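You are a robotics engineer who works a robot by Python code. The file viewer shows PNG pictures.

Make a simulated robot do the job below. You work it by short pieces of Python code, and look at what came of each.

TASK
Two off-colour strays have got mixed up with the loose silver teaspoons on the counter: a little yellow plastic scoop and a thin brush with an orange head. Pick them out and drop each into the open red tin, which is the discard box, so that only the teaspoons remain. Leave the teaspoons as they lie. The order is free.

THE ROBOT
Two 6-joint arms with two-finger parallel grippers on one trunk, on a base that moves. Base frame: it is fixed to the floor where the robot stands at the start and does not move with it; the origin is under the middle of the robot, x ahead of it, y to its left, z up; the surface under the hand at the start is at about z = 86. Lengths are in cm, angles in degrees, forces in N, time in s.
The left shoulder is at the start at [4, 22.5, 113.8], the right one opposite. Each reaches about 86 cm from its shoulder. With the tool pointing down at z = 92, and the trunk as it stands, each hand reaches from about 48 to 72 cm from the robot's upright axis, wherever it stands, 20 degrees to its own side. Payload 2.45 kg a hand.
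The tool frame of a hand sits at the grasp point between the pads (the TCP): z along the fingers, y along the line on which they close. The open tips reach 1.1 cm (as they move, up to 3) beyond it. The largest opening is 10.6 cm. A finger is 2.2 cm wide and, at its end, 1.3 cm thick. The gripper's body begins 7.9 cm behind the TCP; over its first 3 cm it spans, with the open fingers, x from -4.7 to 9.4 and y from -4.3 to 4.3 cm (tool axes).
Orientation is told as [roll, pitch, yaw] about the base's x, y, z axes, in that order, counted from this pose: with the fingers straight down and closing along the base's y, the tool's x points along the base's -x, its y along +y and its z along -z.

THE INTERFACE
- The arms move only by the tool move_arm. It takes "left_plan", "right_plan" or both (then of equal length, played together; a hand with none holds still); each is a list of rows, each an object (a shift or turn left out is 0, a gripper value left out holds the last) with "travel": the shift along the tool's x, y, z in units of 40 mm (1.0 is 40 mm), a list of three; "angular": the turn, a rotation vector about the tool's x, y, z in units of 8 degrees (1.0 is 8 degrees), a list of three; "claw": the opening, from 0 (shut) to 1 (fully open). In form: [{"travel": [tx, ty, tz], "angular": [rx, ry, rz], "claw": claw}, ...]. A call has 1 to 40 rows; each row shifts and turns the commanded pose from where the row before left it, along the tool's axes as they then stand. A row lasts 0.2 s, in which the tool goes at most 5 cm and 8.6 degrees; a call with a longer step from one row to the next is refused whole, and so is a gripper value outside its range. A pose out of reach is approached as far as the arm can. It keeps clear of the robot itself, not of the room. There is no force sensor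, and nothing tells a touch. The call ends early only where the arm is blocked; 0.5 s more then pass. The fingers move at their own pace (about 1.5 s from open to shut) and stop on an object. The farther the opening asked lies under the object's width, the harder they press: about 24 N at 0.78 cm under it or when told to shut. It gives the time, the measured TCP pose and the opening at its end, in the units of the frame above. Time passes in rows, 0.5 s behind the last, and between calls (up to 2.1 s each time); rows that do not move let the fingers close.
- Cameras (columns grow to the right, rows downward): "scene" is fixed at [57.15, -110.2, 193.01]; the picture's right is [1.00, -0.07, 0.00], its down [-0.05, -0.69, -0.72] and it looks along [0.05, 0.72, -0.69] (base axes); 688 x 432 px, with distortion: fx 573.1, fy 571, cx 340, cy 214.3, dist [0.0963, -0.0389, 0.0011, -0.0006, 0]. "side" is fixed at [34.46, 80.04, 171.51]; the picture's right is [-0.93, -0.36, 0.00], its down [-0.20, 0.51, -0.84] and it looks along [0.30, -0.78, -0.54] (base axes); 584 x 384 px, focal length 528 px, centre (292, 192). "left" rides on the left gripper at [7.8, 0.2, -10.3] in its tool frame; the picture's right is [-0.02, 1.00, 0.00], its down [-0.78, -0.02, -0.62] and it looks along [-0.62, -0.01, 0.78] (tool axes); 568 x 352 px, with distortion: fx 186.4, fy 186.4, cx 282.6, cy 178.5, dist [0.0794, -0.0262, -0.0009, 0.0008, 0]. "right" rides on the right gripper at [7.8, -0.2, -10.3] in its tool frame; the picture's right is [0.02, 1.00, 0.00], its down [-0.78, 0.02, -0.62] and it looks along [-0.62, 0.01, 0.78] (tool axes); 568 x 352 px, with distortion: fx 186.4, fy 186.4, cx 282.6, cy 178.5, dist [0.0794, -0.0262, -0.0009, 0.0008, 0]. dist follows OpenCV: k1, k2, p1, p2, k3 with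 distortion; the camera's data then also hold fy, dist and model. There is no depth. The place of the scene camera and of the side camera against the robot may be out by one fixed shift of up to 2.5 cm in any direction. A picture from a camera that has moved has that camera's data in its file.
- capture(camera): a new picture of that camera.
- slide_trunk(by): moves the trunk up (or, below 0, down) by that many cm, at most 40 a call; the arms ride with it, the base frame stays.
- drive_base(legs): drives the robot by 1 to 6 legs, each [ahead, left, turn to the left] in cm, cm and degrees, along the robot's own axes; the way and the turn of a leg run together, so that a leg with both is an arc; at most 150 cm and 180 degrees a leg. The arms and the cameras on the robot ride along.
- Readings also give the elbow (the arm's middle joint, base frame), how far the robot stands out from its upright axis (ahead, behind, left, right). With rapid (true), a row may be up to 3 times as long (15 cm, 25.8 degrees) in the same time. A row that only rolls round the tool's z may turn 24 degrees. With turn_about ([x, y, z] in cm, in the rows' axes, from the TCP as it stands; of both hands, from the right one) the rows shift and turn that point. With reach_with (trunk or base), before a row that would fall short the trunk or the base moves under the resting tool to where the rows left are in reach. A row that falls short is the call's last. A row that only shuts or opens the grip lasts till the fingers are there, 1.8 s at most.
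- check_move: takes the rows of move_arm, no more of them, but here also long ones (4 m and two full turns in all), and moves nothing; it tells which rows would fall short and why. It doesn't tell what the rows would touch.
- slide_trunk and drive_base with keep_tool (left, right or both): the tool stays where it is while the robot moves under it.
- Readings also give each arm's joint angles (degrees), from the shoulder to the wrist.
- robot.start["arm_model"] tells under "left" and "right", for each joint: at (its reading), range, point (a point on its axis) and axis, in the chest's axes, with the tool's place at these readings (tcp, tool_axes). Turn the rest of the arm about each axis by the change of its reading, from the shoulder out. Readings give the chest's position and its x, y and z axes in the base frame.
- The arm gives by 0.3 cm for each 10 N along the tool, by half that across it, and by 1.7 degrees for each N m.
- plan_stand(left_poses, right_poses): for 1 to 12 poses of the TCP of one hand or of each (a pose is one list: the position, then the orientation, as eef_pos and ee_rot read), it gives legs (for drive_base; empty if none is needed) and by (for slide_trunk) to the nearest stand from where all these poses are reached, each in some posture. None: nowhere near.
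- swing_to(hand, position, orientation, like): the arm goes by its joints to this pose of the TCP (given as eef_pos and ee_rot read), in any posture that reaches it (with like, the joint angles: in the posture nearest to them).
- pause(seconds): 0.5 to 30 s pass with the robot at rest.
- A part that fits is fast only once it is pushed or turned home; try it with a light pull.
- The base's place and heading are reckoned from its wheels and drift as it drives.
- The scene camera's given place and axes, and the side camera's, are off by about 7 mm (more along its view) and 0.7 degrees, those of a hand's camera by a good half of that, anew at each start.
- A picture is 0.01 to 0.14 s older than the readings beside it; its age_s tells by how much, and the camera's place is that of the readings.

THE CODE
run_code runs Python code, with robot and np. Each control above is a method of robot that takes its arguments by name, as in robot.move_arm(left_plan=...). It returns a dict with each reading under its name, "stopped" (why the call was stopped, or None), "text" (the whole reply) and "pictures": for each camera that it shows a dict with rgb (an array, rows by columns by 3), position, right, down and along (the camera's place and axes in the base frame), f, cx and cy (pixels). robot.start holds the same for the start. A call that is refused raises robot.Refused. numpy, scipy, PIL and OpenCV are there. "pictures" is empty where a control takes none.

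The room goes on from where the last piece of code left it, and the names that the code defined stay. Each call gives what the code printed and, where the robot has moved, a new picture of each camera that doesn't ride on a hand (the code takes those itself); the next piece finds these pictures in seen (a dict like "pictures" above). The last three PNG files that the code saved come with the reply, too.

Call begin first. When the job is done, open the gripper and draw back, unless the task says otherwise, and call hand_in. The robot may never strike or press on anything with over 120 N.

Request:
begin()

```text
The code runs in /workdir/runs/start0.
time_s: 0.0
left_eef_pos: [61.28, 7.35, 100.01]
left_ee_rot: [0.0, -0.1, 0.1]
left_grip_width: 10.62
left_joint angles: [125.3, -16.4, 0.0, 53.9, 10.0, -70.6, 10.2]
left_elbow: [31.2, 13.02, 129.37]
right_eef_pos: [51.13, -22.4, 112.61]
right_ee_rot: [0.1, 0.1, 0.0]
right_grip_width: 10.57
right_joint angles: [155.0, 0.0, 0.0, 84.5, 0.0, -70.5, -0.2]
right_elbow: [20.64, -22.3, 141.87]
trunk travel left (down, up): [-25.0, 25.5]
robot x, y, heading: [0.27, -0.2, -0.2]
stands out: [66.0, 33.7, 38.9, 38.9]
chest position: [-0.08, -0.05, 113.73]
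chest axes: [[1.0, 0.0, 0.0001], [0.0, 1.0, 0.0], [-0.0001, 0.0, 1.0]]
at 0 s; pictures: scene, side
```

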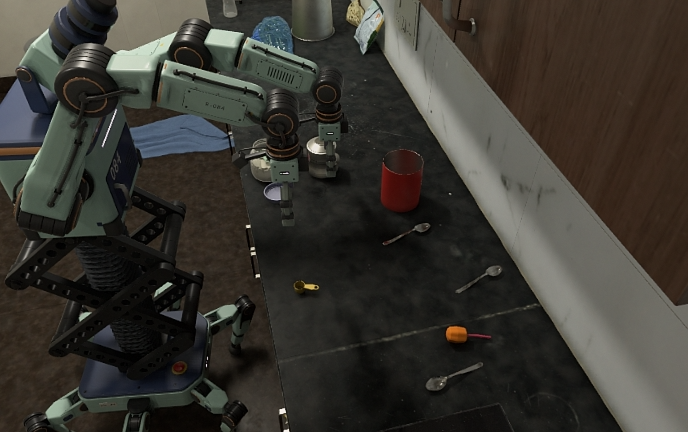

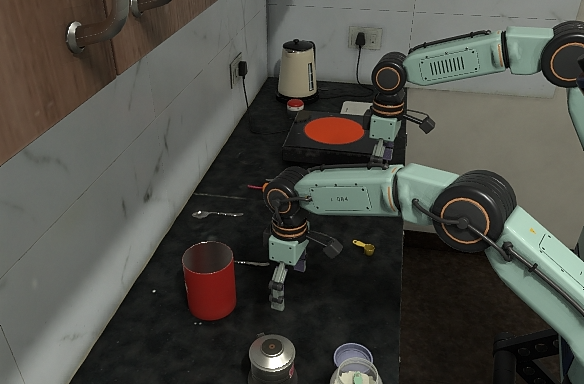

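```python
from PIL import Image
import cv2
print(robot.start.keys())
print(robot.start['arm_model'])
P={}
for c in ['scene','side','left','right']:
    r=robot.capture(camera=c)
    print(r.keys())
    P[c]=r['pictures'][c]
    print(c,{k:v for k,v in P[c].items() if k!='rgb'})
def save(p,name,s=2,box=None):
    im=Image.fromarray(p['rgb'])
    if box: im=im.crop(box)
    im=im.resize((int(im.width*s),int(im.height*s)),Image.BICUBIC)
    im.save(name)
save(P['scene'],'scene.png',3,(230,120,580,432))
save(P['left'],'left.png')
save(P['right'],'right.png')
```

```text
dict_keys(['stopped', 'text', 'time_s', 'left_eef_pos', 'left_ee_rot', 'left_grip_width', 'left_joint angles', 'left_elbow', 'right_eef_pos', 'right_ee_rot', 'right_grip_width', 'right_joint angles', 'right_elbow', 'trunk travel left (down, up)', 'robot x, y, heading', 'stands out', 'chest position', 'chest axes', 'pictures', 'arm_model'])
{'left': {'at': [125.28, -16.4, 0.0, 53.87, 9.96, -70.56, 10.16], 'range': [[-66.0, 170.0], [-23.0, 147.0], [0.0, 0.0], [2.0, 144.0], [-164.0, 164.0], [-115.0, 115.0], [-172.0, 172.0]], 'point': [[4.01, 15.5, 0.0], [4.01, 22.5, 0.0], [11.65, 19.75, 5.4], [31.2, 13.32, 15.56], [41.43, 10.96, 15.0], [61.31, 7.39, 7.87], [61.31, 7.39, 2.37]], 'axis': [[0.0, -1.0, 0.0], [-0.5775, 0.0, 0.8164], [0.0, 0.0, 0.0], [0.2305, 0.9593, 0.1631], [-0.9282, 0.1665, 0.3327], [-0.1765, -0.9843, 0.0], [-0.0001, 0.0001, 1.0]], 'slides': [False, False, False, False, False, False, False], 'tcp': [61.31, 7.39, -13.83], 'tool_axes': [[-1.0, 0.0001, -0.0001], [0.0001, 1.0, -0.0001], [0.0001, -0.0001, -1.0]]}, 'right': {'at': [155.0, 0.02, 0.0, 84.5, 0.04, -70.45, -0.15], 'range': [[-66.0, 170.0], [-23.0, 147.0], [0.0, 0.0], [2.0, 144.0], [-164.0, 164.0], [-115.0, 115.0], [-172.0, 172.0]], 'point':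 [[4.01, -15.5, 0.0], [4.01, -22.5, 0.0], [8.13, -22.5, 8.84], [20.47, -22.51, 28.2], [30.97, -22.51, 27.66], [51.15, -22.51, 20.51], [51.16, -22.51, 15.01]], 'axis': [[0.0, -1.0, 0.0], [0.9063, 0.0, -0.4227], [0.0, 0.0, 0.0], [0.0001, 1.0, 0.0003], [0.9426, 0.0, -0.334], [-0.0004, -1.0, -0.0009], [0.0007, 0.0009, -1.0]], 'slides': [False, False, False, False, False, False, False], 'tcp': [51.17, -22.49, -1.19], 'tool_axes': [[-1.0, -0.0023, -0.0007], [-0.0023, 1.0, 0.0009], [0.0007, 0.0009, -1.0]]}}
dict_keys(['stopped', 'text', 'taken', 'pictures'])
scene {'position': array([  57.15, -110.2 ,  193.01]), 'right': array([ 0.9972, -0.0742,  0.    ]), 'down': array([-0.0512, -0.6874, -0.7245]), 'along': array([ 0.0538,  0.7225, -0.6893]), 'f': 573.1, 'cx': 340.0, 'cy': 214.3, 'fy': 571.0, 'dist': array([ 0.0963, -0.0389,  0.0011, -0.0006,  0.    ]), 'model': 'radial', 'age_s': 0.101}
dict_keys(['stopped', 'text', 'taken', 'pictures'])
side {'position': array([ 34.46,  80.04, 171.51]), 'right': array([-0.9325, -0.3612,  0.    ]), 'down': array([-0.1966,  0.5076, -0.8389]), 'along': array([ 0.303 , -0.7822, -0.5444]), 'f': 527.5, 'cx': 292.0, 'cy': 192.0, 'age_s': 0.07}
dict_keys(['stopped', 'text', 'taken', 'pictures'])
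left {'position': array([ 53.48,   7.63, 110.41]), 'right': array([0.0213, 0.9998, 0.    ]), 'down': array([ 0.7833, -0.0168,  0.6215]), 'along': array([ 0.6213, -0.0132, -0.7835]), 'f': 186.4, 'cx': 282.6, 'cy': 178.5, 'fy': 186.4, 'dist': array([ 0.0794, -0.0262, -0.0009,  0.0008,  0.    ]), 'model': 'radial', 'age_s': 0.024}
dict_keys(['stopped', 'text', 'taken', 'pictures'])
right {'position': array([ 43.35, -22.66, 122.87]), 'right': array([-2.360e-02,  9.997e-01, -1.000e-04]), 'down': array([0.7823, 0.0186, 0.6227]), 'along': array([ 0.6226,  0.0146, -0.7825]), 'f': 186.4, 'cx': 282.6, 'cy': 178.5, 'fy': 186.4, 'dist': array([ 0.0794, -0.0262, -0.0009,  0.0008,  0.    ]), 'model': 'radial', 'age_s': 0.023}
at 0 s; pictures: scene.png, left.png, right.png
```

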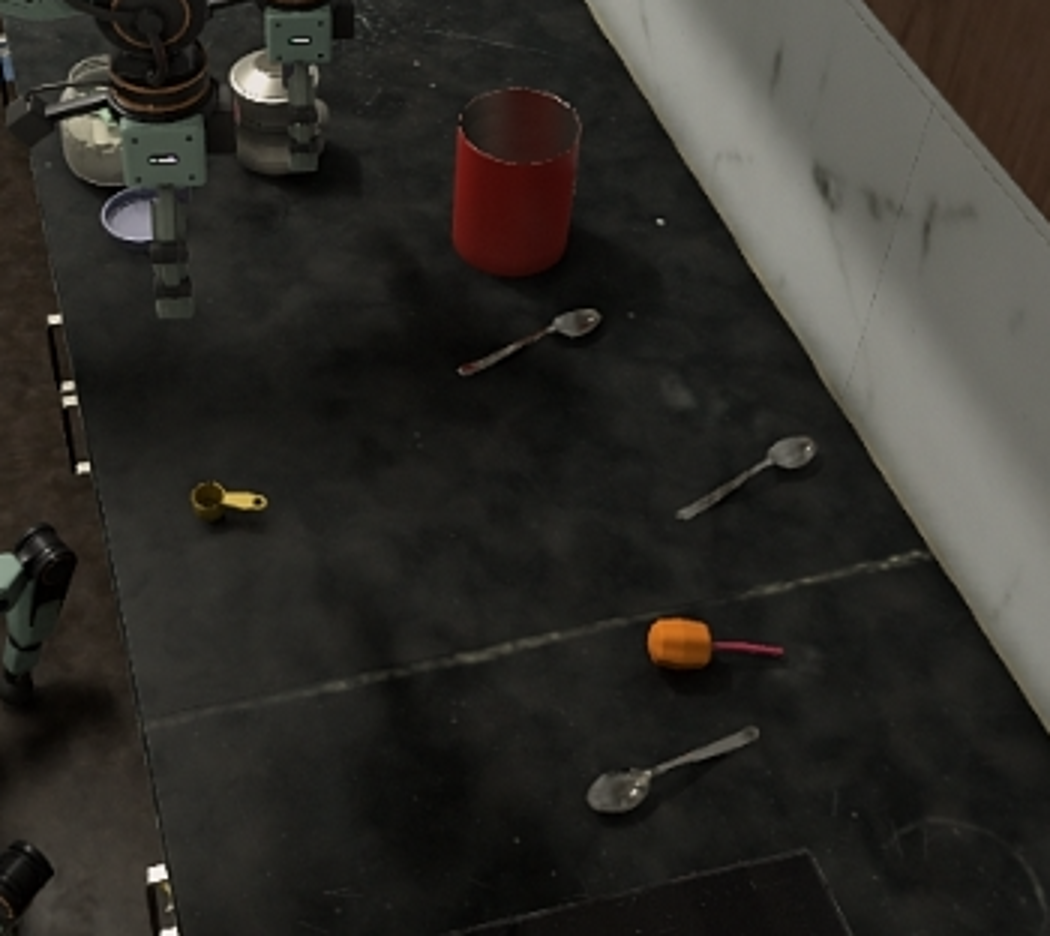

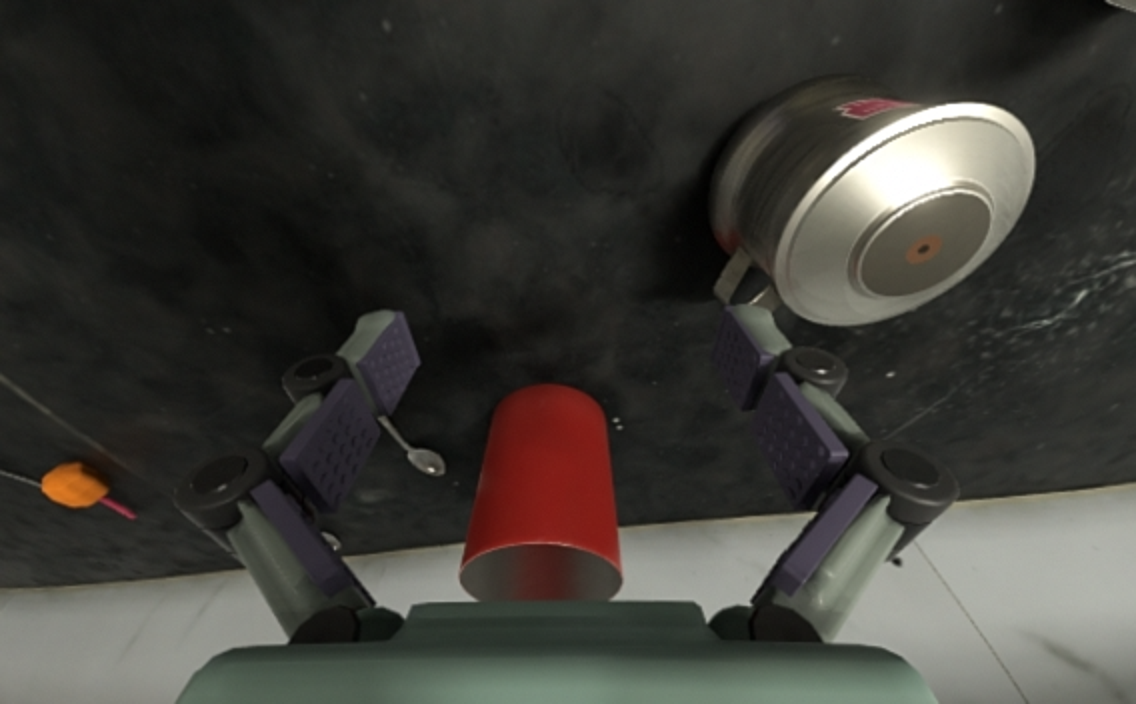

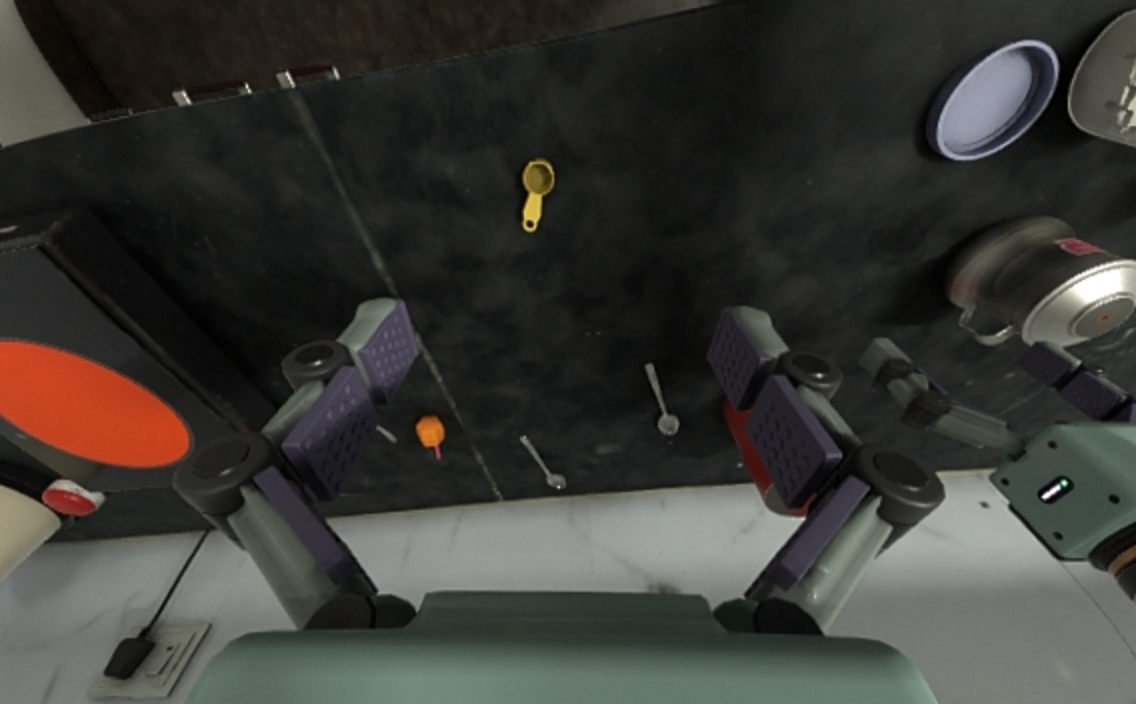

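```python
from scipy.spatial.transform import Rotation as Rot
def ray(p,u,v):
    K=np.array([[p['f'],0,p['cx']],[0,p.get('fy',p['f']),p['cy']],[0,0,1]])
    d=p.get('dist',None)
    if d is None: d=np.zeros(5)
    xy=cv2.undistortPointsIter(np.array([[[u,v]]],float),K,np.array(d),None,None,(3,100,1e-9))[0,0]
    w=p['right']*xy[0]+p['down']*xy[1]+p['along']
    return np.array(p['position'],float),w/np.linalg.norm(w)
def onz(p,u,v,z):
    o,w=ray(p,u,v); return o+w*(z-o[2])/w[2]
def proj(p,X):
    X=np.atleast_2d(np.array(X,float))-p['position']
    c=np.stack([X@p['right'],X@p['down'],X@p['along']],1)
    K=np.array([[p['f'],0,p['cx']],[0,p.get('fy',p['f']),p['cy']],[0,0,1]])
    d=p.get('dist',None)
    if d is None: d=np.zeros(5)
    return cv2.projectPoints(c,np.zeros(3),np.zeros(3),K,np.array(d))[0][:,0]
def tri(obs):
    A=np.zeros((3,3));b=np.zeros(3);rs=[]
    for p,u,v in obs:
        o,w=ray(p,u,v);M=np.eye(3)-np.outer(w,w);A+=M;b+=M@o;rs.append((o,M))
    X=np.linalg.solve(A,b)
    return X.round(2),[round(float(np.linalg.norm(M@(X-o))),2) for o,M in rs]
np.set_printoptions(precision=2,suppress=True)
S,D,L,R=P['scene'],P['side'],P['left'],P['right']
sc=lambda u,v:(S,230+u/3-.33,120+v/3-.33)
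h=lambda p,u,v:(p,u/2-.25,v/2-.25)
print('scoop hole',tri([sc(258,502),h(R,530,224),(D,355,242)]))
print('scoop cup',tri([sc(208,494),h(R,538,177),(D,369,247)]))
print('brush head',tri([sc(680,643),h(R,430,431),h(L,75,485)]))
print('brush tip',tri([sc(782,652),h(R,438,458),h(L,135,516),(D,248,186)]))
print('spoon1 bowl',tri([sc(577,323),h(R,668,425),h(L,427,461)]))
print('spoon2 bowl',tri([sc(793,452),h(R,556,481),(D,201,214)]))
print('tin top',tri([sc(519,125),h(L,541,573),(D,208,257)]))
for n,u,v in [('scoop hole',258,502),('scoop cup',208,494),('brush head',680,643),('brush tip',782,652),('sp3a',618,790),('sp3b',757,733),('tin base front',512,273)]:
    print(n,onz(*sc(u,v),86))
save(D,'side.png',3,(150,130,420,384))
```

```text
scoop hole (array([ 57.13, -24.96,  87.47]), [1.04, 1.63, 0.7])
scoop cup (array([ 53.17, -24.05,  87.75]), [1.08, 1.76, 0.79])
brush head (array([ 86.35, -40.69,  88.04]), [1.42, 1.17, 0.36])
brush tip (array([ 94.5 , -41.07,  86.6 ]), [1.11, 1.3, 0.85, 1.06])
spoon1 bowl (array([85.46, -6.7 , 86.85]), [1.21, 0.98, 0.48])
spoon2 bowl (array([100.8 , -22.28,  86.47]), [0.98, 1.29, 0.44])
tin top (array([82.09,  5.89, 99.29]), [0.7, 0.77, 0.25])
scoop hole [ 57.84 -22.78  86.  ]
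scoop cup [ 53.9  -21.66  86.  ]
brush head [ 88.24 -38.26  86.  ]
brush tip [ 95.45 -39.5   86.  ]
sp3a [ 81.33 -49.7   86.  ]
sp3b [ 91.9  -45.97  86.  ]
tin base front [82.    2.18 86.  ]
at 0 s; pictures: side.png
```

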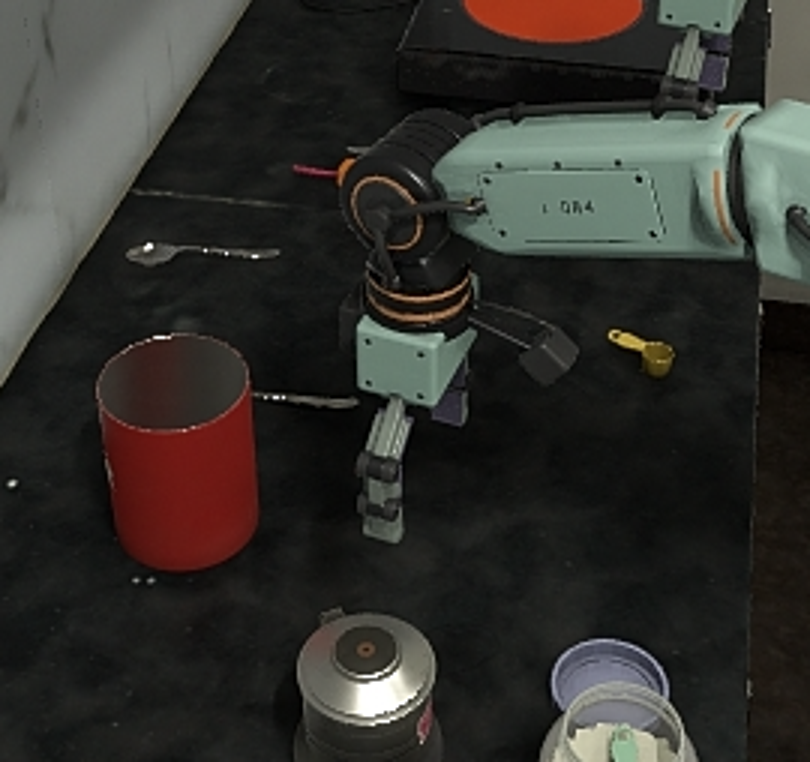

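```python
for u,v in [(240,170),(256,265),(279,360),(288,428)]: print('edge S',onz(S,u,v,86))
for u,v in [(0,146),(285,91),(560,40),(720,3)]: print('edge R',onz(*h(R,u,v),86))
for u,v in [(404,230),(401,370)]: print('edge D',onz(D,u,v,86))
for u,v in [(430,130),(539,304),(620,424)]: print('wall S',onz(S,u,v,86))
print('handle',tri([(S,249,228),h(R,335,73)]),tri([(S,283,411),h(R,335,73)]))
for u,v,z in [(237,350,0),(243,305,15),(233,412,15),(35,425,15)]: print('leg',onz(S,u,v,z))
print(robot.plan_stand(right_poses=[[86.4,-40.7,88,0,0,0]]))
print(robot.plan_stand(right_poses=[[82,6,105,0,0,0]]))
print(robot.plan_stand(right_poses=[[86.4,-40.7,88,0,-30,0]]))
print(robot.plan_stand(right_poses=[[82,6,105,0,-30,0]]))
save(S,'scene.png',3,(0,160,330,432))
save(D,'side.png',3,(380,180,584,384))
```

```text
edge S [37.61 23.06 86.  ]
edge S [ 43.46 -14.68  86.  ]
edge S [ 49.25 -41.98  86.  ]
edge S [ 51.08 -57.    86.  ]
edge R [ 50.92 -70.69  86.  ]
edge R [ 46.68 -44.51  86.  ]
edge R [ 42.91 -23.11  86.  ]
edge R [ 40.84 -11.97  86.  ]
edge D [ 47.3  -36.22  86.  ]
edge D [39.   9.2 86. ]
wall S [97.07 38.92 86.  ]
wall S [108.93 -31.36  86.  ]
wall S [114.64 -60.25  86.  ]
handle (array([ 44.51, -27.83, 111.86]), [0.55, 0.55]) (array([ 47.68, -46.5 ,  72.49]), [1.55, 1.55])
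leg [26.66 18.6   0.  ]
leg [30.11 28.55 15.  ]
leg [ 29.19 -14.83  15.  ]
leg [-32.61 -13.38  15.  ]
{'stopped': None, 'text': 'legs: None\nby: None', 'legs': None, 'by': None, 'pictures': {}}
{'stopped': None, 'text': 'legs: None\nby: None', 'legs': None, 'by': None, 'pictures': {}}
{'stopped': None, 'text': 'legs: [[0.0, -45.0, 0.0], [0.0, 0.0, 60.0]]\nby: 0.0', 'legs': [[0.0, -45.0, 0.0], [0.0, 0.0, 60.0]], 'by': 0.0, 'pictures': {}}
{'stopped': None, 'text': 'legs: [[-7.5, 7.5, 0.0], [0.0, 0.0, 60.0]]\nby: 10.0', 'legs': [[-7.5, 7.5, 0.0], [0.0, 0.0, 60.0]], 'by': 10.0, 'pictures': {}}
at 0 s; pictures: scene, side, scene.png, side.png
```

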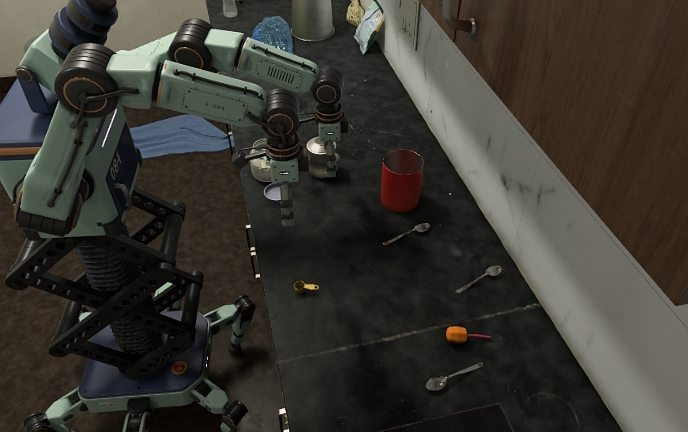

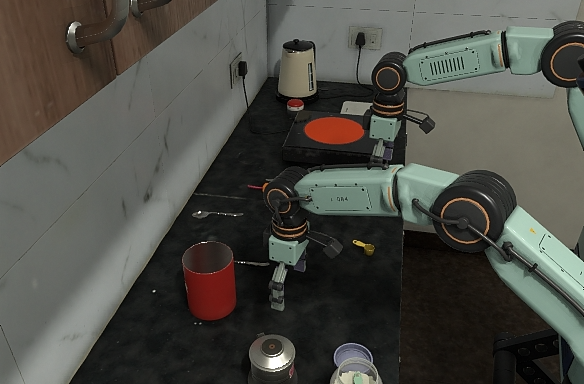

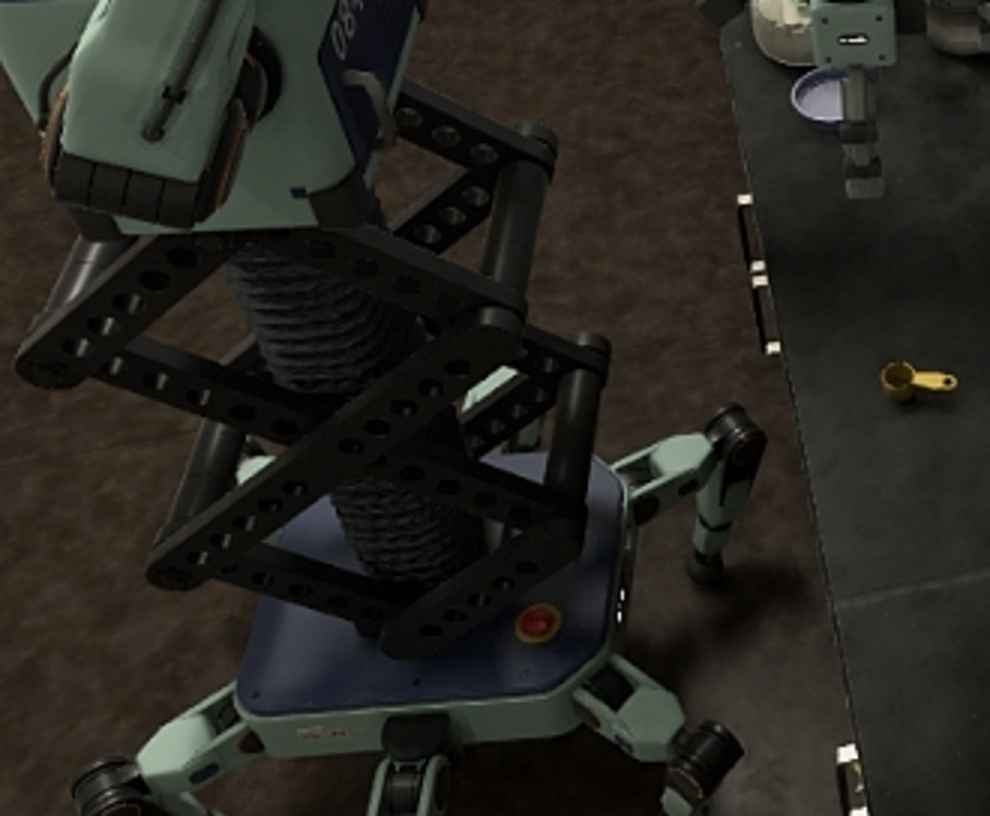

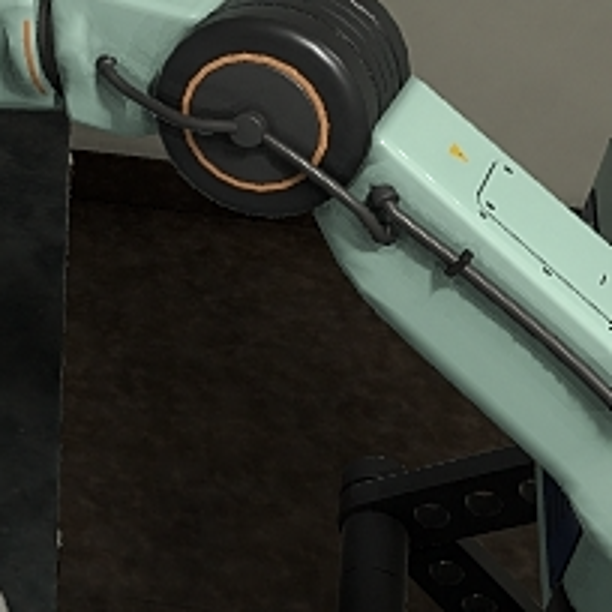

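```python
def plane(p,a,b):
    o,w1=ray(p,*a);o,w2=ray(p,*b);n=np.cross(w1,w2);n/=np.linalg.norm(n);return n,n@o
n1,d1=plane(S,(421,3),(672,302));n2,d2=plane(D,(0,140),(215,2))
dd=np.cross(n1,n2);print(dd/np.linalg.norm(dd))
for y in [-60,-40,0,20]:
    print(np.linalg.solve(np.array([n1,n2,[0,1,0]]),[d1,d2,y]))
print('cloth',onz(S,135,150,0),onz(S,230,150,0),onz(S,190,116,0))
AM=robot.start['arm_model']
def fk(side,q,full=False):
    m=AM[side];Rm=np.eye(3);t=np.zeros(3);pts=[]
    for i in range(7):
        a=np.array(m['axis'][i]);p=np.array(m['point'][i])
        pts.append(Rm@p+t)
        if np.linalg.norm(a)<.5: continue
        r=Rot.from_rotvec(a/np.linalg.norm(a)*np.radians(q[i]-m['at'][i])).as_matrix()
        t=t+Rm@(p-r@p);Rm=Rm@r
    T=Rm@np.array(m['tcp'])+t;A=Rm@np.array(m['tool_axes']).T
    return (T,A,np.array(pts)) if full else (T,A)
R0=np.diag([-1.,1,-1])
def rmat(rpy): return Rot.from_euler('xyz',rpy,degrees=True).as_matrix()@R0
def rpy(M): return Rot.from_matrix(M@R0.T).as_euler('xyz',degrees=True)
from scipy.optimize import least_squares
def ik(side,pos,M,base=(0,0,0),cz=113.73,q0=None):
    Rb=Rot.from_euler('z',base[2],degrees=True).as_matrix()
    p=Rb.T@(np.array(pos)-np.array([base[0],base[1],cz]));Mt=Rb.T@M
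    idx=[0,1,3,4,5,6];rg=np.array(AM[side]['range'])[idx]
    if q0 is None:q0=AM[side]['at']
    def ex(x):
        q=np.zeros(7);q[idx]=x;return q
    def f(x):
        T,A=fk(side,ex(x));return np.r_[T-p,30*Rot.from_matrix(A@Mt.T).as_rotvec()]
    r=least_squares(f,np.clip(np.array(q0)[idx],rg[:,0]+1,rg[:,1]-1),bounds=(rg[:,0],rg[:,1]))
    return ex(r.x),np.linalg.norm(r.fun)
nrm=np.array([np.cos(np.radians(10)),np.sin(np.radians(10))]);tan=np.array([-nrm[1],nrm[0]])
for hd in [10,40,55,70,100]:
  for name,pos in [('brush',[86.4,-40.7,88]),('tin',[82,6,105])]:
    for tilt in [0,15,30]:
        sh=Rot.from_euler('z',hd-10,degrees=True).apply([4,-22.5,0])
        b=nrm*(-3)+tan*(np.array(pos[:2])@tan-sh[1])
        M=rmat([0,-tilt,10])
        q,e=ik('right',pos,M,(b[0],b[1],hd))
        print(hd,name,tilt,b,q.round(0),round(e,1))
save(S,'scene.png',2.5,(380,0,688,432))
save(D,'side.png',3,(0,0,300,250))
```

```text
[ 0.22 -0.97 -0.06]
[ 86.56 -60.   150.18]
[ 81.96 -40.   151.5 ]
[ 72.77   0.   154.15]
[ 68.18  20.   155.47]
cloth [-35.66 151.51   0.  ] [ 15.58 148.11   0.  ] [ -9.77 182.98   0.  ]
10 brush 0 [  2.7  -32.61] [ 92.   0.   0.  11.  -0. -70.   0.] 10.4
10 brush 15 [  2.7  -32.61] [ 91.   0.   0.  11.   0. -59.   0.] 6.0
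10 brush 30 [  2.7  -32.61] [ 89.   0.   0.  11.   0. -46.  -0.] 1.9
10 tin 0 [-5.41 13.43] [104.   0.   0.  11.  -0. -78.   0.] 14.2
10 tin 15 [-5.41 13.43] [104.   0.   0.  11.   0. -68.   0.] 9.7
10 tin 30 [-5.41 13.43] [103.   0.   0.  11.   0. -57.   0.] 5.3
40 brush 0 [  3.57 -37.55] [ 92.  30.   0.  11.  -1. -79.   0.] 1.7
40 brush 15 [  3.57 -37.55] [112.  33.   0.  48. -16. -47.   7.] 0.0
40 brush 30 [  3.57 -37.55] [122.  37.   0.  70. -45. -22.  31.] 0.0
40 tin 0 [-4.54  8.5 ] [108.  30.   0.  11.  -9. -89.   1.] 5.7
40 tin 15 [-4.54  8.5 ] [108.  30.   0.  11.  -9. -79.   1.] 1.1
40 tin 30 [-4.54  8.5 ] [131.  33.   0.  52. -29. -45.  13.] 0.0
55 brush 0 [  4.34 -41.89] [112.  48.   0.  39. -18. -68.   6.] 0.0
55 brush 15 [  4.34 -41.89] [133.  57.   0.  66. -50. -45.  27.] 0.0
55 brush 30 [  4.34 -41.89] [146.  68.   0.  83. -94. -38.  58.] 0.0
55 tin 0 [-3.78  4.16] [113.  44.   0.  11. -16. -93.   2.] 2.5
55 tin 15 [-3.78  4.16] [136.  48.   0.  44. -36. -68.  13.] 0.0
55 tin 30 [-3.78  4.16] [156.  57.   0.  69. -68. -52.  35.] 0.0
70 brush 0 [  5.26 -47.1 ] [146.  75.   0.  54. -58. -70.  23.] 0.0
70 brush 15 [  5.26 -47.1 ] [170.  90.   0.  65. -94. -72.  37.] 2.8
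70 brush 30 [  5.26 -47.1 ] [ 167.   90.    0.   73. -109.  -63.   52.] 6.3
70 tin 0 [-2.86 -1.06] [122.  58.   0.  11. -27. -96.   3.] 0.3
70 tin 15 [-2.86 -1.06] [170.  71.   0.  54. -76. -80.  27.] 0.6
70 tin 30 [-2.86 -1.06] [170.  71.   0.  60. -85. -70.  35.] 4.7
100 brush 0 [  7.31 -58.71] [165.  94.   0.   2. -75. -91.   1.] 4.4
100 brush 15 [  7.31 -58.71] [166.  94.   0.   2. -76. -81.   1.] 9.0
100 brush 30 [  7.31 -58.71] [169.  95.   0.   2. -79. -69.   1.] 13.5
100 tin 0 [ -0.81 -12.66] [ 170.   78.    0.    2.  -82. -102.    3.] 2.8
100 tin 15 [ -0.81 -12.66] [170.  78.   0.   2. -83. -92.   4.] 5.6
100 tin 30 [ -0.81 -12.66] [170.  78.   0.   2. -84. -82.   5.] 9.9
at 0 s; pictures: scene.png, side.png
```

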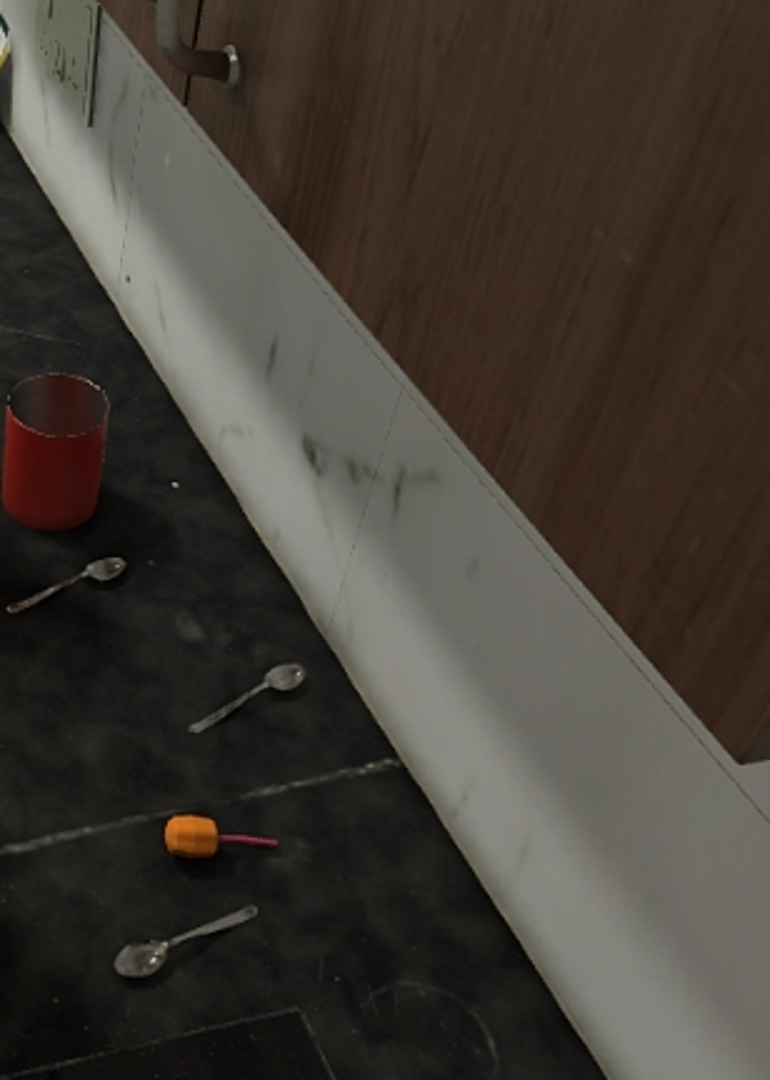

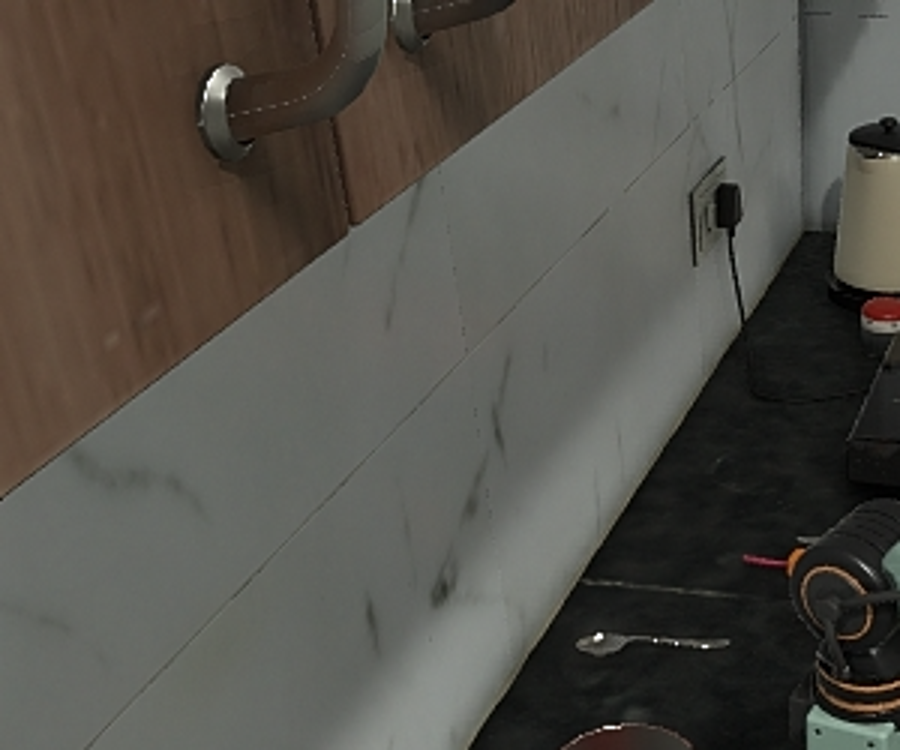

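```python
n2,d2=plane(D,(0,166),(218,0))
for y in [-40,0]: print('cab',np.linalg.solve(np.array([n1,n2,[0,1,0]]),[d1,d2,y]))
ST=dict(robot.start)
def upd(r):
    global ST
    for k,v in r.items():
        if k not in('pictures','text'): ST[k]=v
    return r
def pose(side): return np.array(ST[side+'_eef_pos'],float),rmat(ST[side+'_ee_rot'])
def rows(p0,M0,p1,M1,claw=None,step=2.5,astep=6):
    rv=Rot.from_matrix(M0.T@M1).as_rotvec()
    n=int(max(1,np.ceil(np.linalg.norm(p1-p0)/step),np.ceil(np.degrees(np.linalg.norm(rv))/astep)))
    out=[];M=M0.copy()
    for i in range(n):
        r={'travel':[float(x) for x in M.T@(p1-p0)/n/4],'angular':[float(x) for x in np.degrees(rv)/n/8]}
        if claw is not None: r['claw']=float(claw)
        out.append(r);M=M@Rot.from_rotvec(rv/n).as_matrix()
    return out
def show(side):
    print(side,'pos',ST[side+'_eef_pos'],'rot',ST[side+'_ee_rot'],'w',ST[side+'_grip_width'],'q',ST[side+'_joint angles'],'elb',ST[side+'_elbow'],'base',ST['robot x, y, heading'],'chest',ST['chest position'],'stop',ST['stopped'])
def plan(side,pos=None,rot=None,claw=None,step=2.5,astep=6):
    p0,M0=pose(side)
    p1=p0 if pos is None else np.array(pos,float)
    M1=M0 if rot is None else (rmat(rot) if np.ndim(rot)==1 else rot)
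    return rows(p0,M0,p1,M1,claw,step,astep)
def go(side,pos=None,rot=None,claw=None,step=2.5,astep=6,quiet=False):
    rs=plan(side,pos,rot,claw,step,astep)
    for i in range(0,len(rs),40):
        r=upd(robot.move_arm(**{side+'_plan':rs[i:i+40]}))
        if r['stopped']: print(r['text']);break
    if not quiet: show(side)
    return r
def grip(side,c):
    r=upd(robot.move_arm(**{side+'_plan':[{'claw':float(c)}]}));show(side);return r
def cap(c): return robot.capture(camera=c)['pictures'][c]
r=go('right',[54,-24.3,101],[0,0,0]);print(r['text'])
G={}
G[1.0]=(cap('right'),cap('left'),cap('scene'),cap('side'),dict(ST))
for c in [0.5,0.25,0.0]:
    grip('right',c);G[c]=(cap('right'),cap('left'),cap('scene'),cap('side'),dict(ST))
def mosaic(ims,name,ncol=2):
    w,hh=ims[0].size;nr=(len(ims)+ncol-1)//ncol
    o=Image.new('RGB',(w*ncol,hh*nr))
    for i,im in enumerate(ims):o.paste(im,(w*(i%ncol),hh*(i//ncol)))
    o.save(name)
def crop(p,box,s,g=1.0):
    a=(255*(p['rgb']/255.)**g).astype(np.uint8)
    im=Image.fromarray(a).crop(box);return im.resize((int(im.width*s),int(im.height*s)),Image.BICUBIC)
mosaic([crop(G[c][0],(160,80,410,260),3) for c in G],'a.png')
mosaic([crop(G[c][2],(270,180,340,310),5,.7) for c in G],'b.png',4)
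mosaic([crop(G[c][3],(330,140,410,270),5,.7) for c in G],'c.png',4)
```

```text
cab [ 77.91 -40.   156.07]
cab [ 71.5    0.   155.59]
right pos [54.03, -24.51, 101.14] rot [0.1, 0.1, 0.0] w 10.57 q [142.2, 3.1, 0.0, 85.9, -2.9, -56.4, -0.5] elb [26.2, -24.5, 137.6] base [0.27, -0.2, -0.2] chest [-0.13, -0.03, 113.73] stop None
time_s: 1.7
left_eef_pos: [61.23, 7.37, 100.05]
left_ee_rot: [0.0, -0.1, 0.1]
left_grip_width: 10.62
left_joint angles: [125.3, -16.4, 0.0, 53.9, 10.0, -70.5, 10.2]
left_elbow: [31.2, 13.02, 129.37]
right_eef_pos: [54.03, -24.51, 101.14]
right_ee_rot: [0.1, 0.1, 0.0]
right_grip_width: 10.57
right_joint angles: [142.2, 3.1, 0.0, 85.9, -2.9, -56.4, -0.5]
right_elbow: [26.2, -24.5, 137.6]
right joints allow a turn about the tool's z of: [170.0, -170.0]
trunk travel left (down, up): [-25.0, 25.5]
robot x, y, heading: [0.27, -0.2, -0.2]
stands out: [65.9, 33.7, 38.9, 38.9]
chest position: [-0.13, -0.03, 113.73]
chest axes: [[1.0, 0.0, 0.0006], [0.0, 1.0, -0.0002], [-0.0006, 0.0002, 1.0]]
right pos [54.0, -24.46, 100.95] rot [0.1, 0.1, 0.0] w 5.29 q [142.3, 3.2, 0.0, 86.0, -2.9, -56.3, -0.5] elb [26.2, -24.35, 137.82] base [0.27, -0.2, -0.2] chest [-0.03, -0.06, 113.73] stop None
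right pos [54.0, -24.45, 100.96] rot [0.1, 0.1, 0.0] w 2.68 q [142.2, 3.2, 0.0, 85.8, -2.9, -56.4, -0.5] elb [26.12, -24.13, 137.57] base [0.27, -0.2, -0.2] chest [-0.08, -0.04, 113.73] stop None
right pos [53.97, -24.45, 100.97] rot [0.1, 0.1, 0.0] w 0.0 q [142.2, 3.2, 0.0, 85.9, -2.9, -56.4, -0.5] elb [26.12, -24.13, 137.57] base [0.27, -0.2, -0.2] chest [-0.08, -0.05, 113.73] stop None
at 4 s; pictures: scene, side, a.png, b.png, c.png
```

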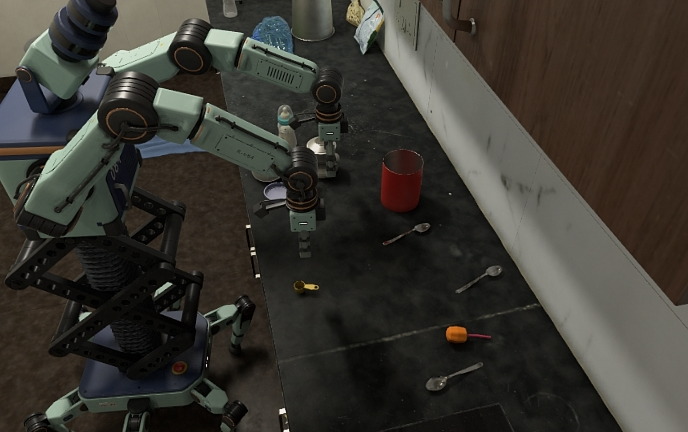

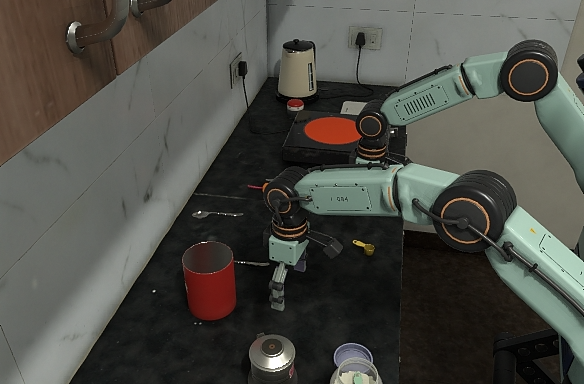

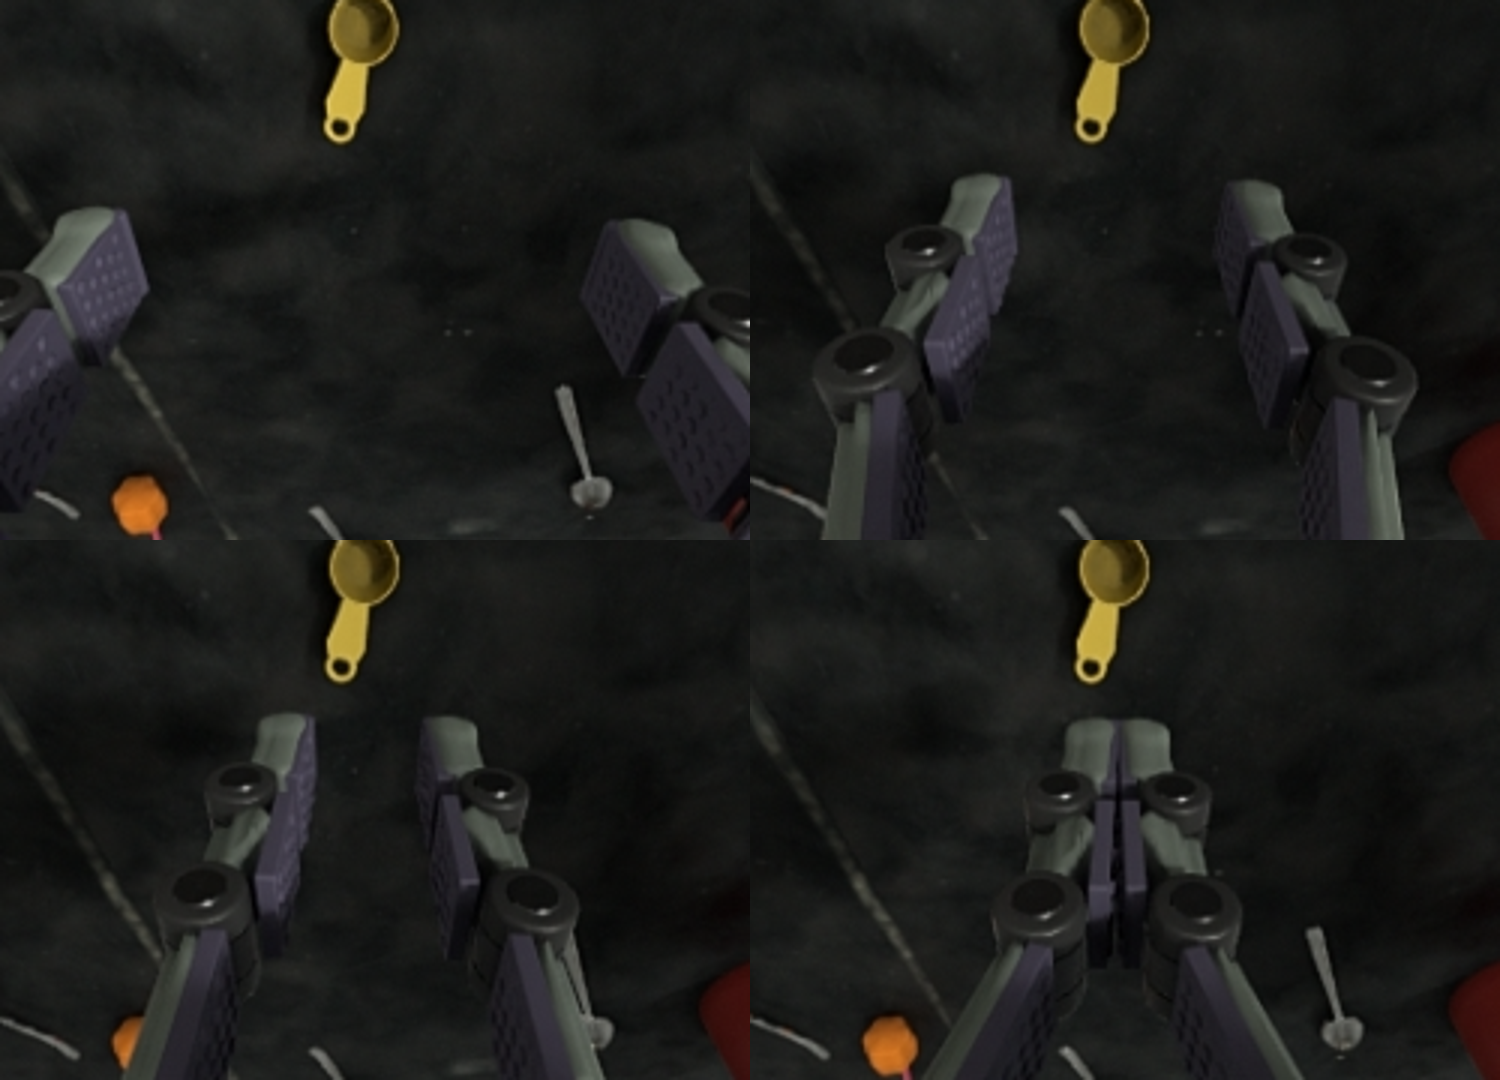

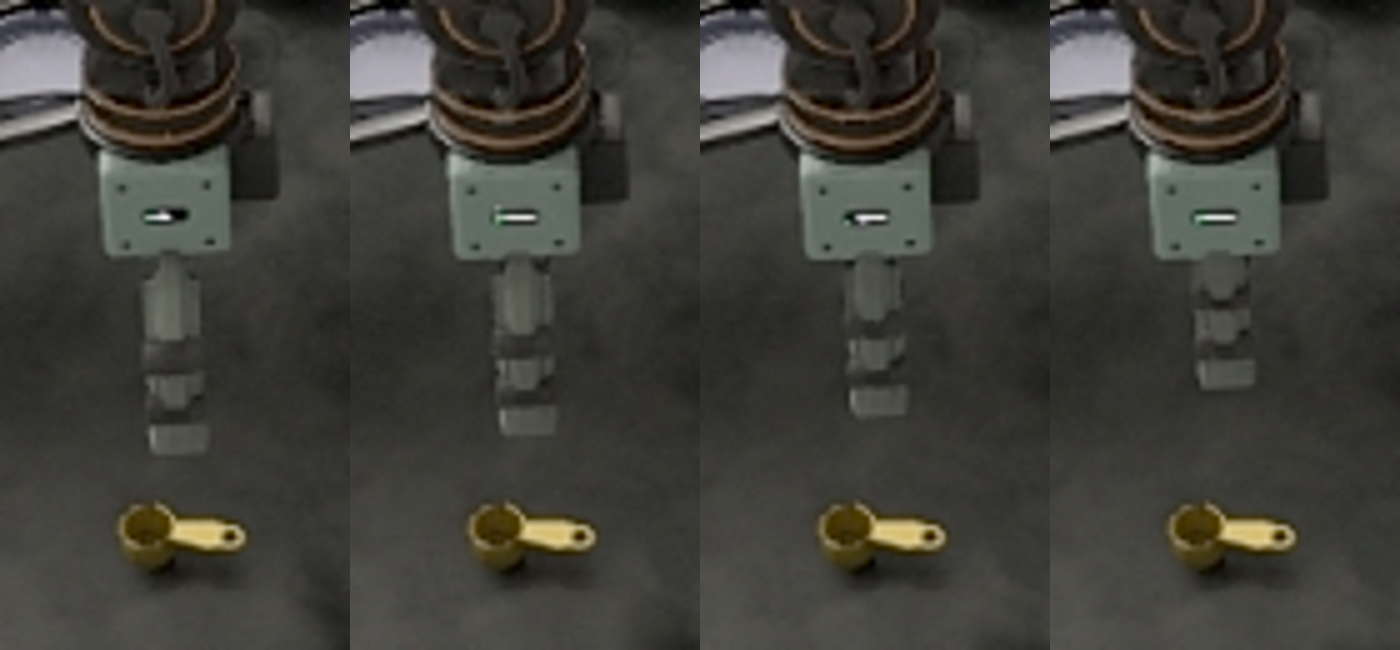

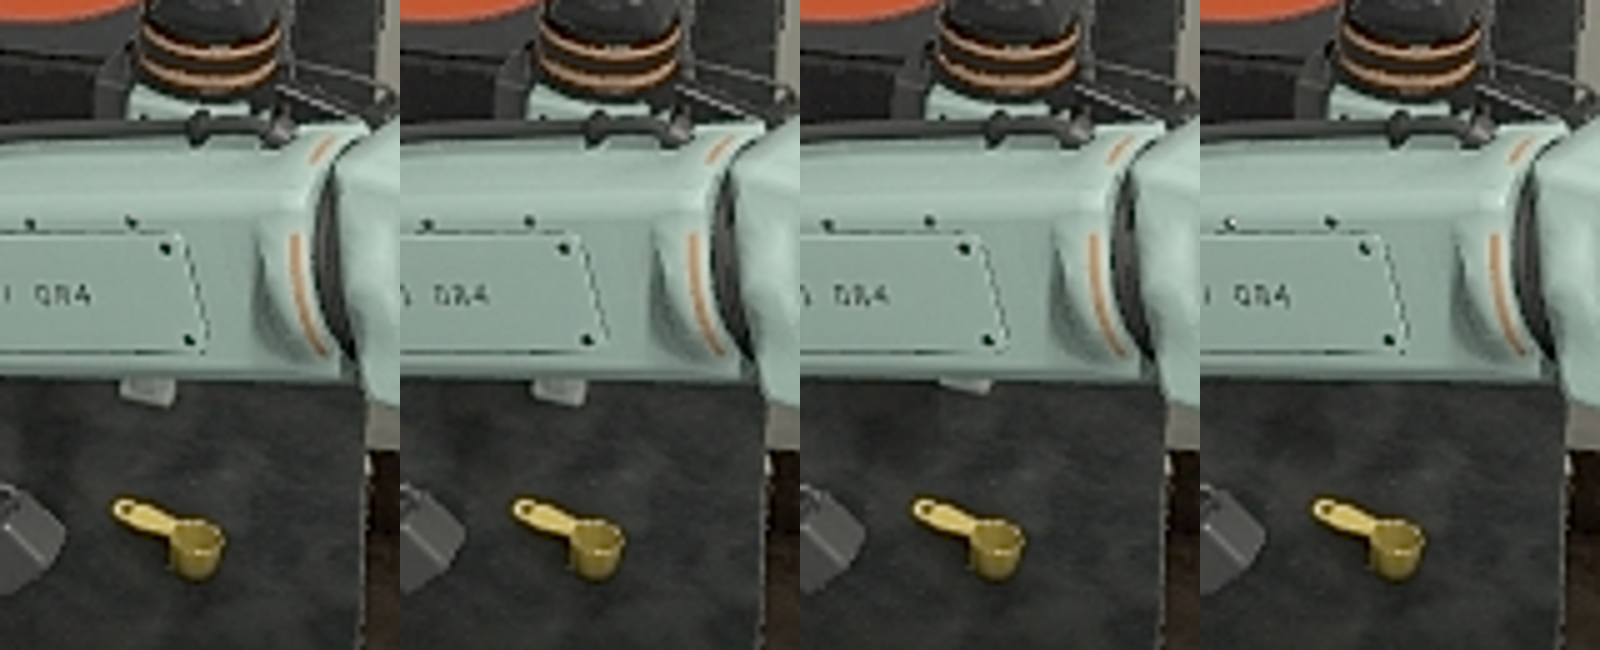

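```python
def tool_ray(p,st,side,u,v):
    o,w=ray(p,u,v);T=np.array(st[side+'_eef_pos']);M=rmat(st[side+'_ee_rot'])
    return M.T@(o-T),M.T@w
cc=lambda u,v:(160+u/3-.33,80+v/3-.33)
for c,uv in [(1.0,[(125,210),(608,222)]),(0.5,[(1009-750,178),(1226-750,183)]),(0.25,[(314,717-540),(424,719-540)]),(0.0,[(1119-750,720-540)])]:
    for u,v in uv:
        o,w=tool_ray(G[c][0],G[c][4],'right',*cc(u,v));print(c,o+w*(1.1-o[0])/w[0])
A=G[0.25][0]
print('hole',tri([h(R,530,224),(A,*cc(341,667-540))]))
grip('right',0.55)
go('right',[50,-17,98],[0,0,0]);B=cap('right')
go('right',[50,-31,98],[0,0,0]);C=cap('right')
mosaic([crop(p,(130,30,430,230),3) for p in [A,B,C,R]],'a.png')
```

```text
1.0 [ 1.1  -5.66  1.14]
1.0 [1.1  5.37 1.03]
0.5 [ 1.1  -2.99  2.7 ]
0.5 [1.1  2.52 2.7 ]
0.25 [ 1.1  -1.61  2.86]
0.25 [1.1  1.21 2.89]
0.0 [ 1.1  -0.21  2.76]
hole (array([ 55.28, -25.68,  88.64]), [0.08, 0.08])
right pos [53.97, -24.45, 100.98] rot [0.1, 0.1, 0.0] w 5.85 q [142.3, 3.2, 0.0, 85.9, -2.9, -56.4, -0.5] elb [26.11, -24.37, 137.67] base [0.27, -0.2, -0.2] chest [-0.08, -0.05, 113.73] stop None
right pos [50.23, -17.19, 97.95] rot [-0.1, -0.2, 0.2] w 5.85 q [145.3, -10.0, 0.0, 97.1, 10.9, -48.2, -1.7] elb [24.58, -16.9, 138.7] base [0.27, -0.2, -0.2] chest [0.04, -0.1, 113.78] stop None
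right pos [49.86, -30.62, 97.99] rot [0.1, -0.1, 0.1] w 5.85 q [145.9, 15.2, 0.0, 97.0, -16.6, -49.1, 2.2] elb [24.1, -30.94, 138.05] base [0.27, -0.2, -0.2] chest [0.04, -0.13, 113.83] stop None
at 9 s; pictures: scene, side, a.png
```

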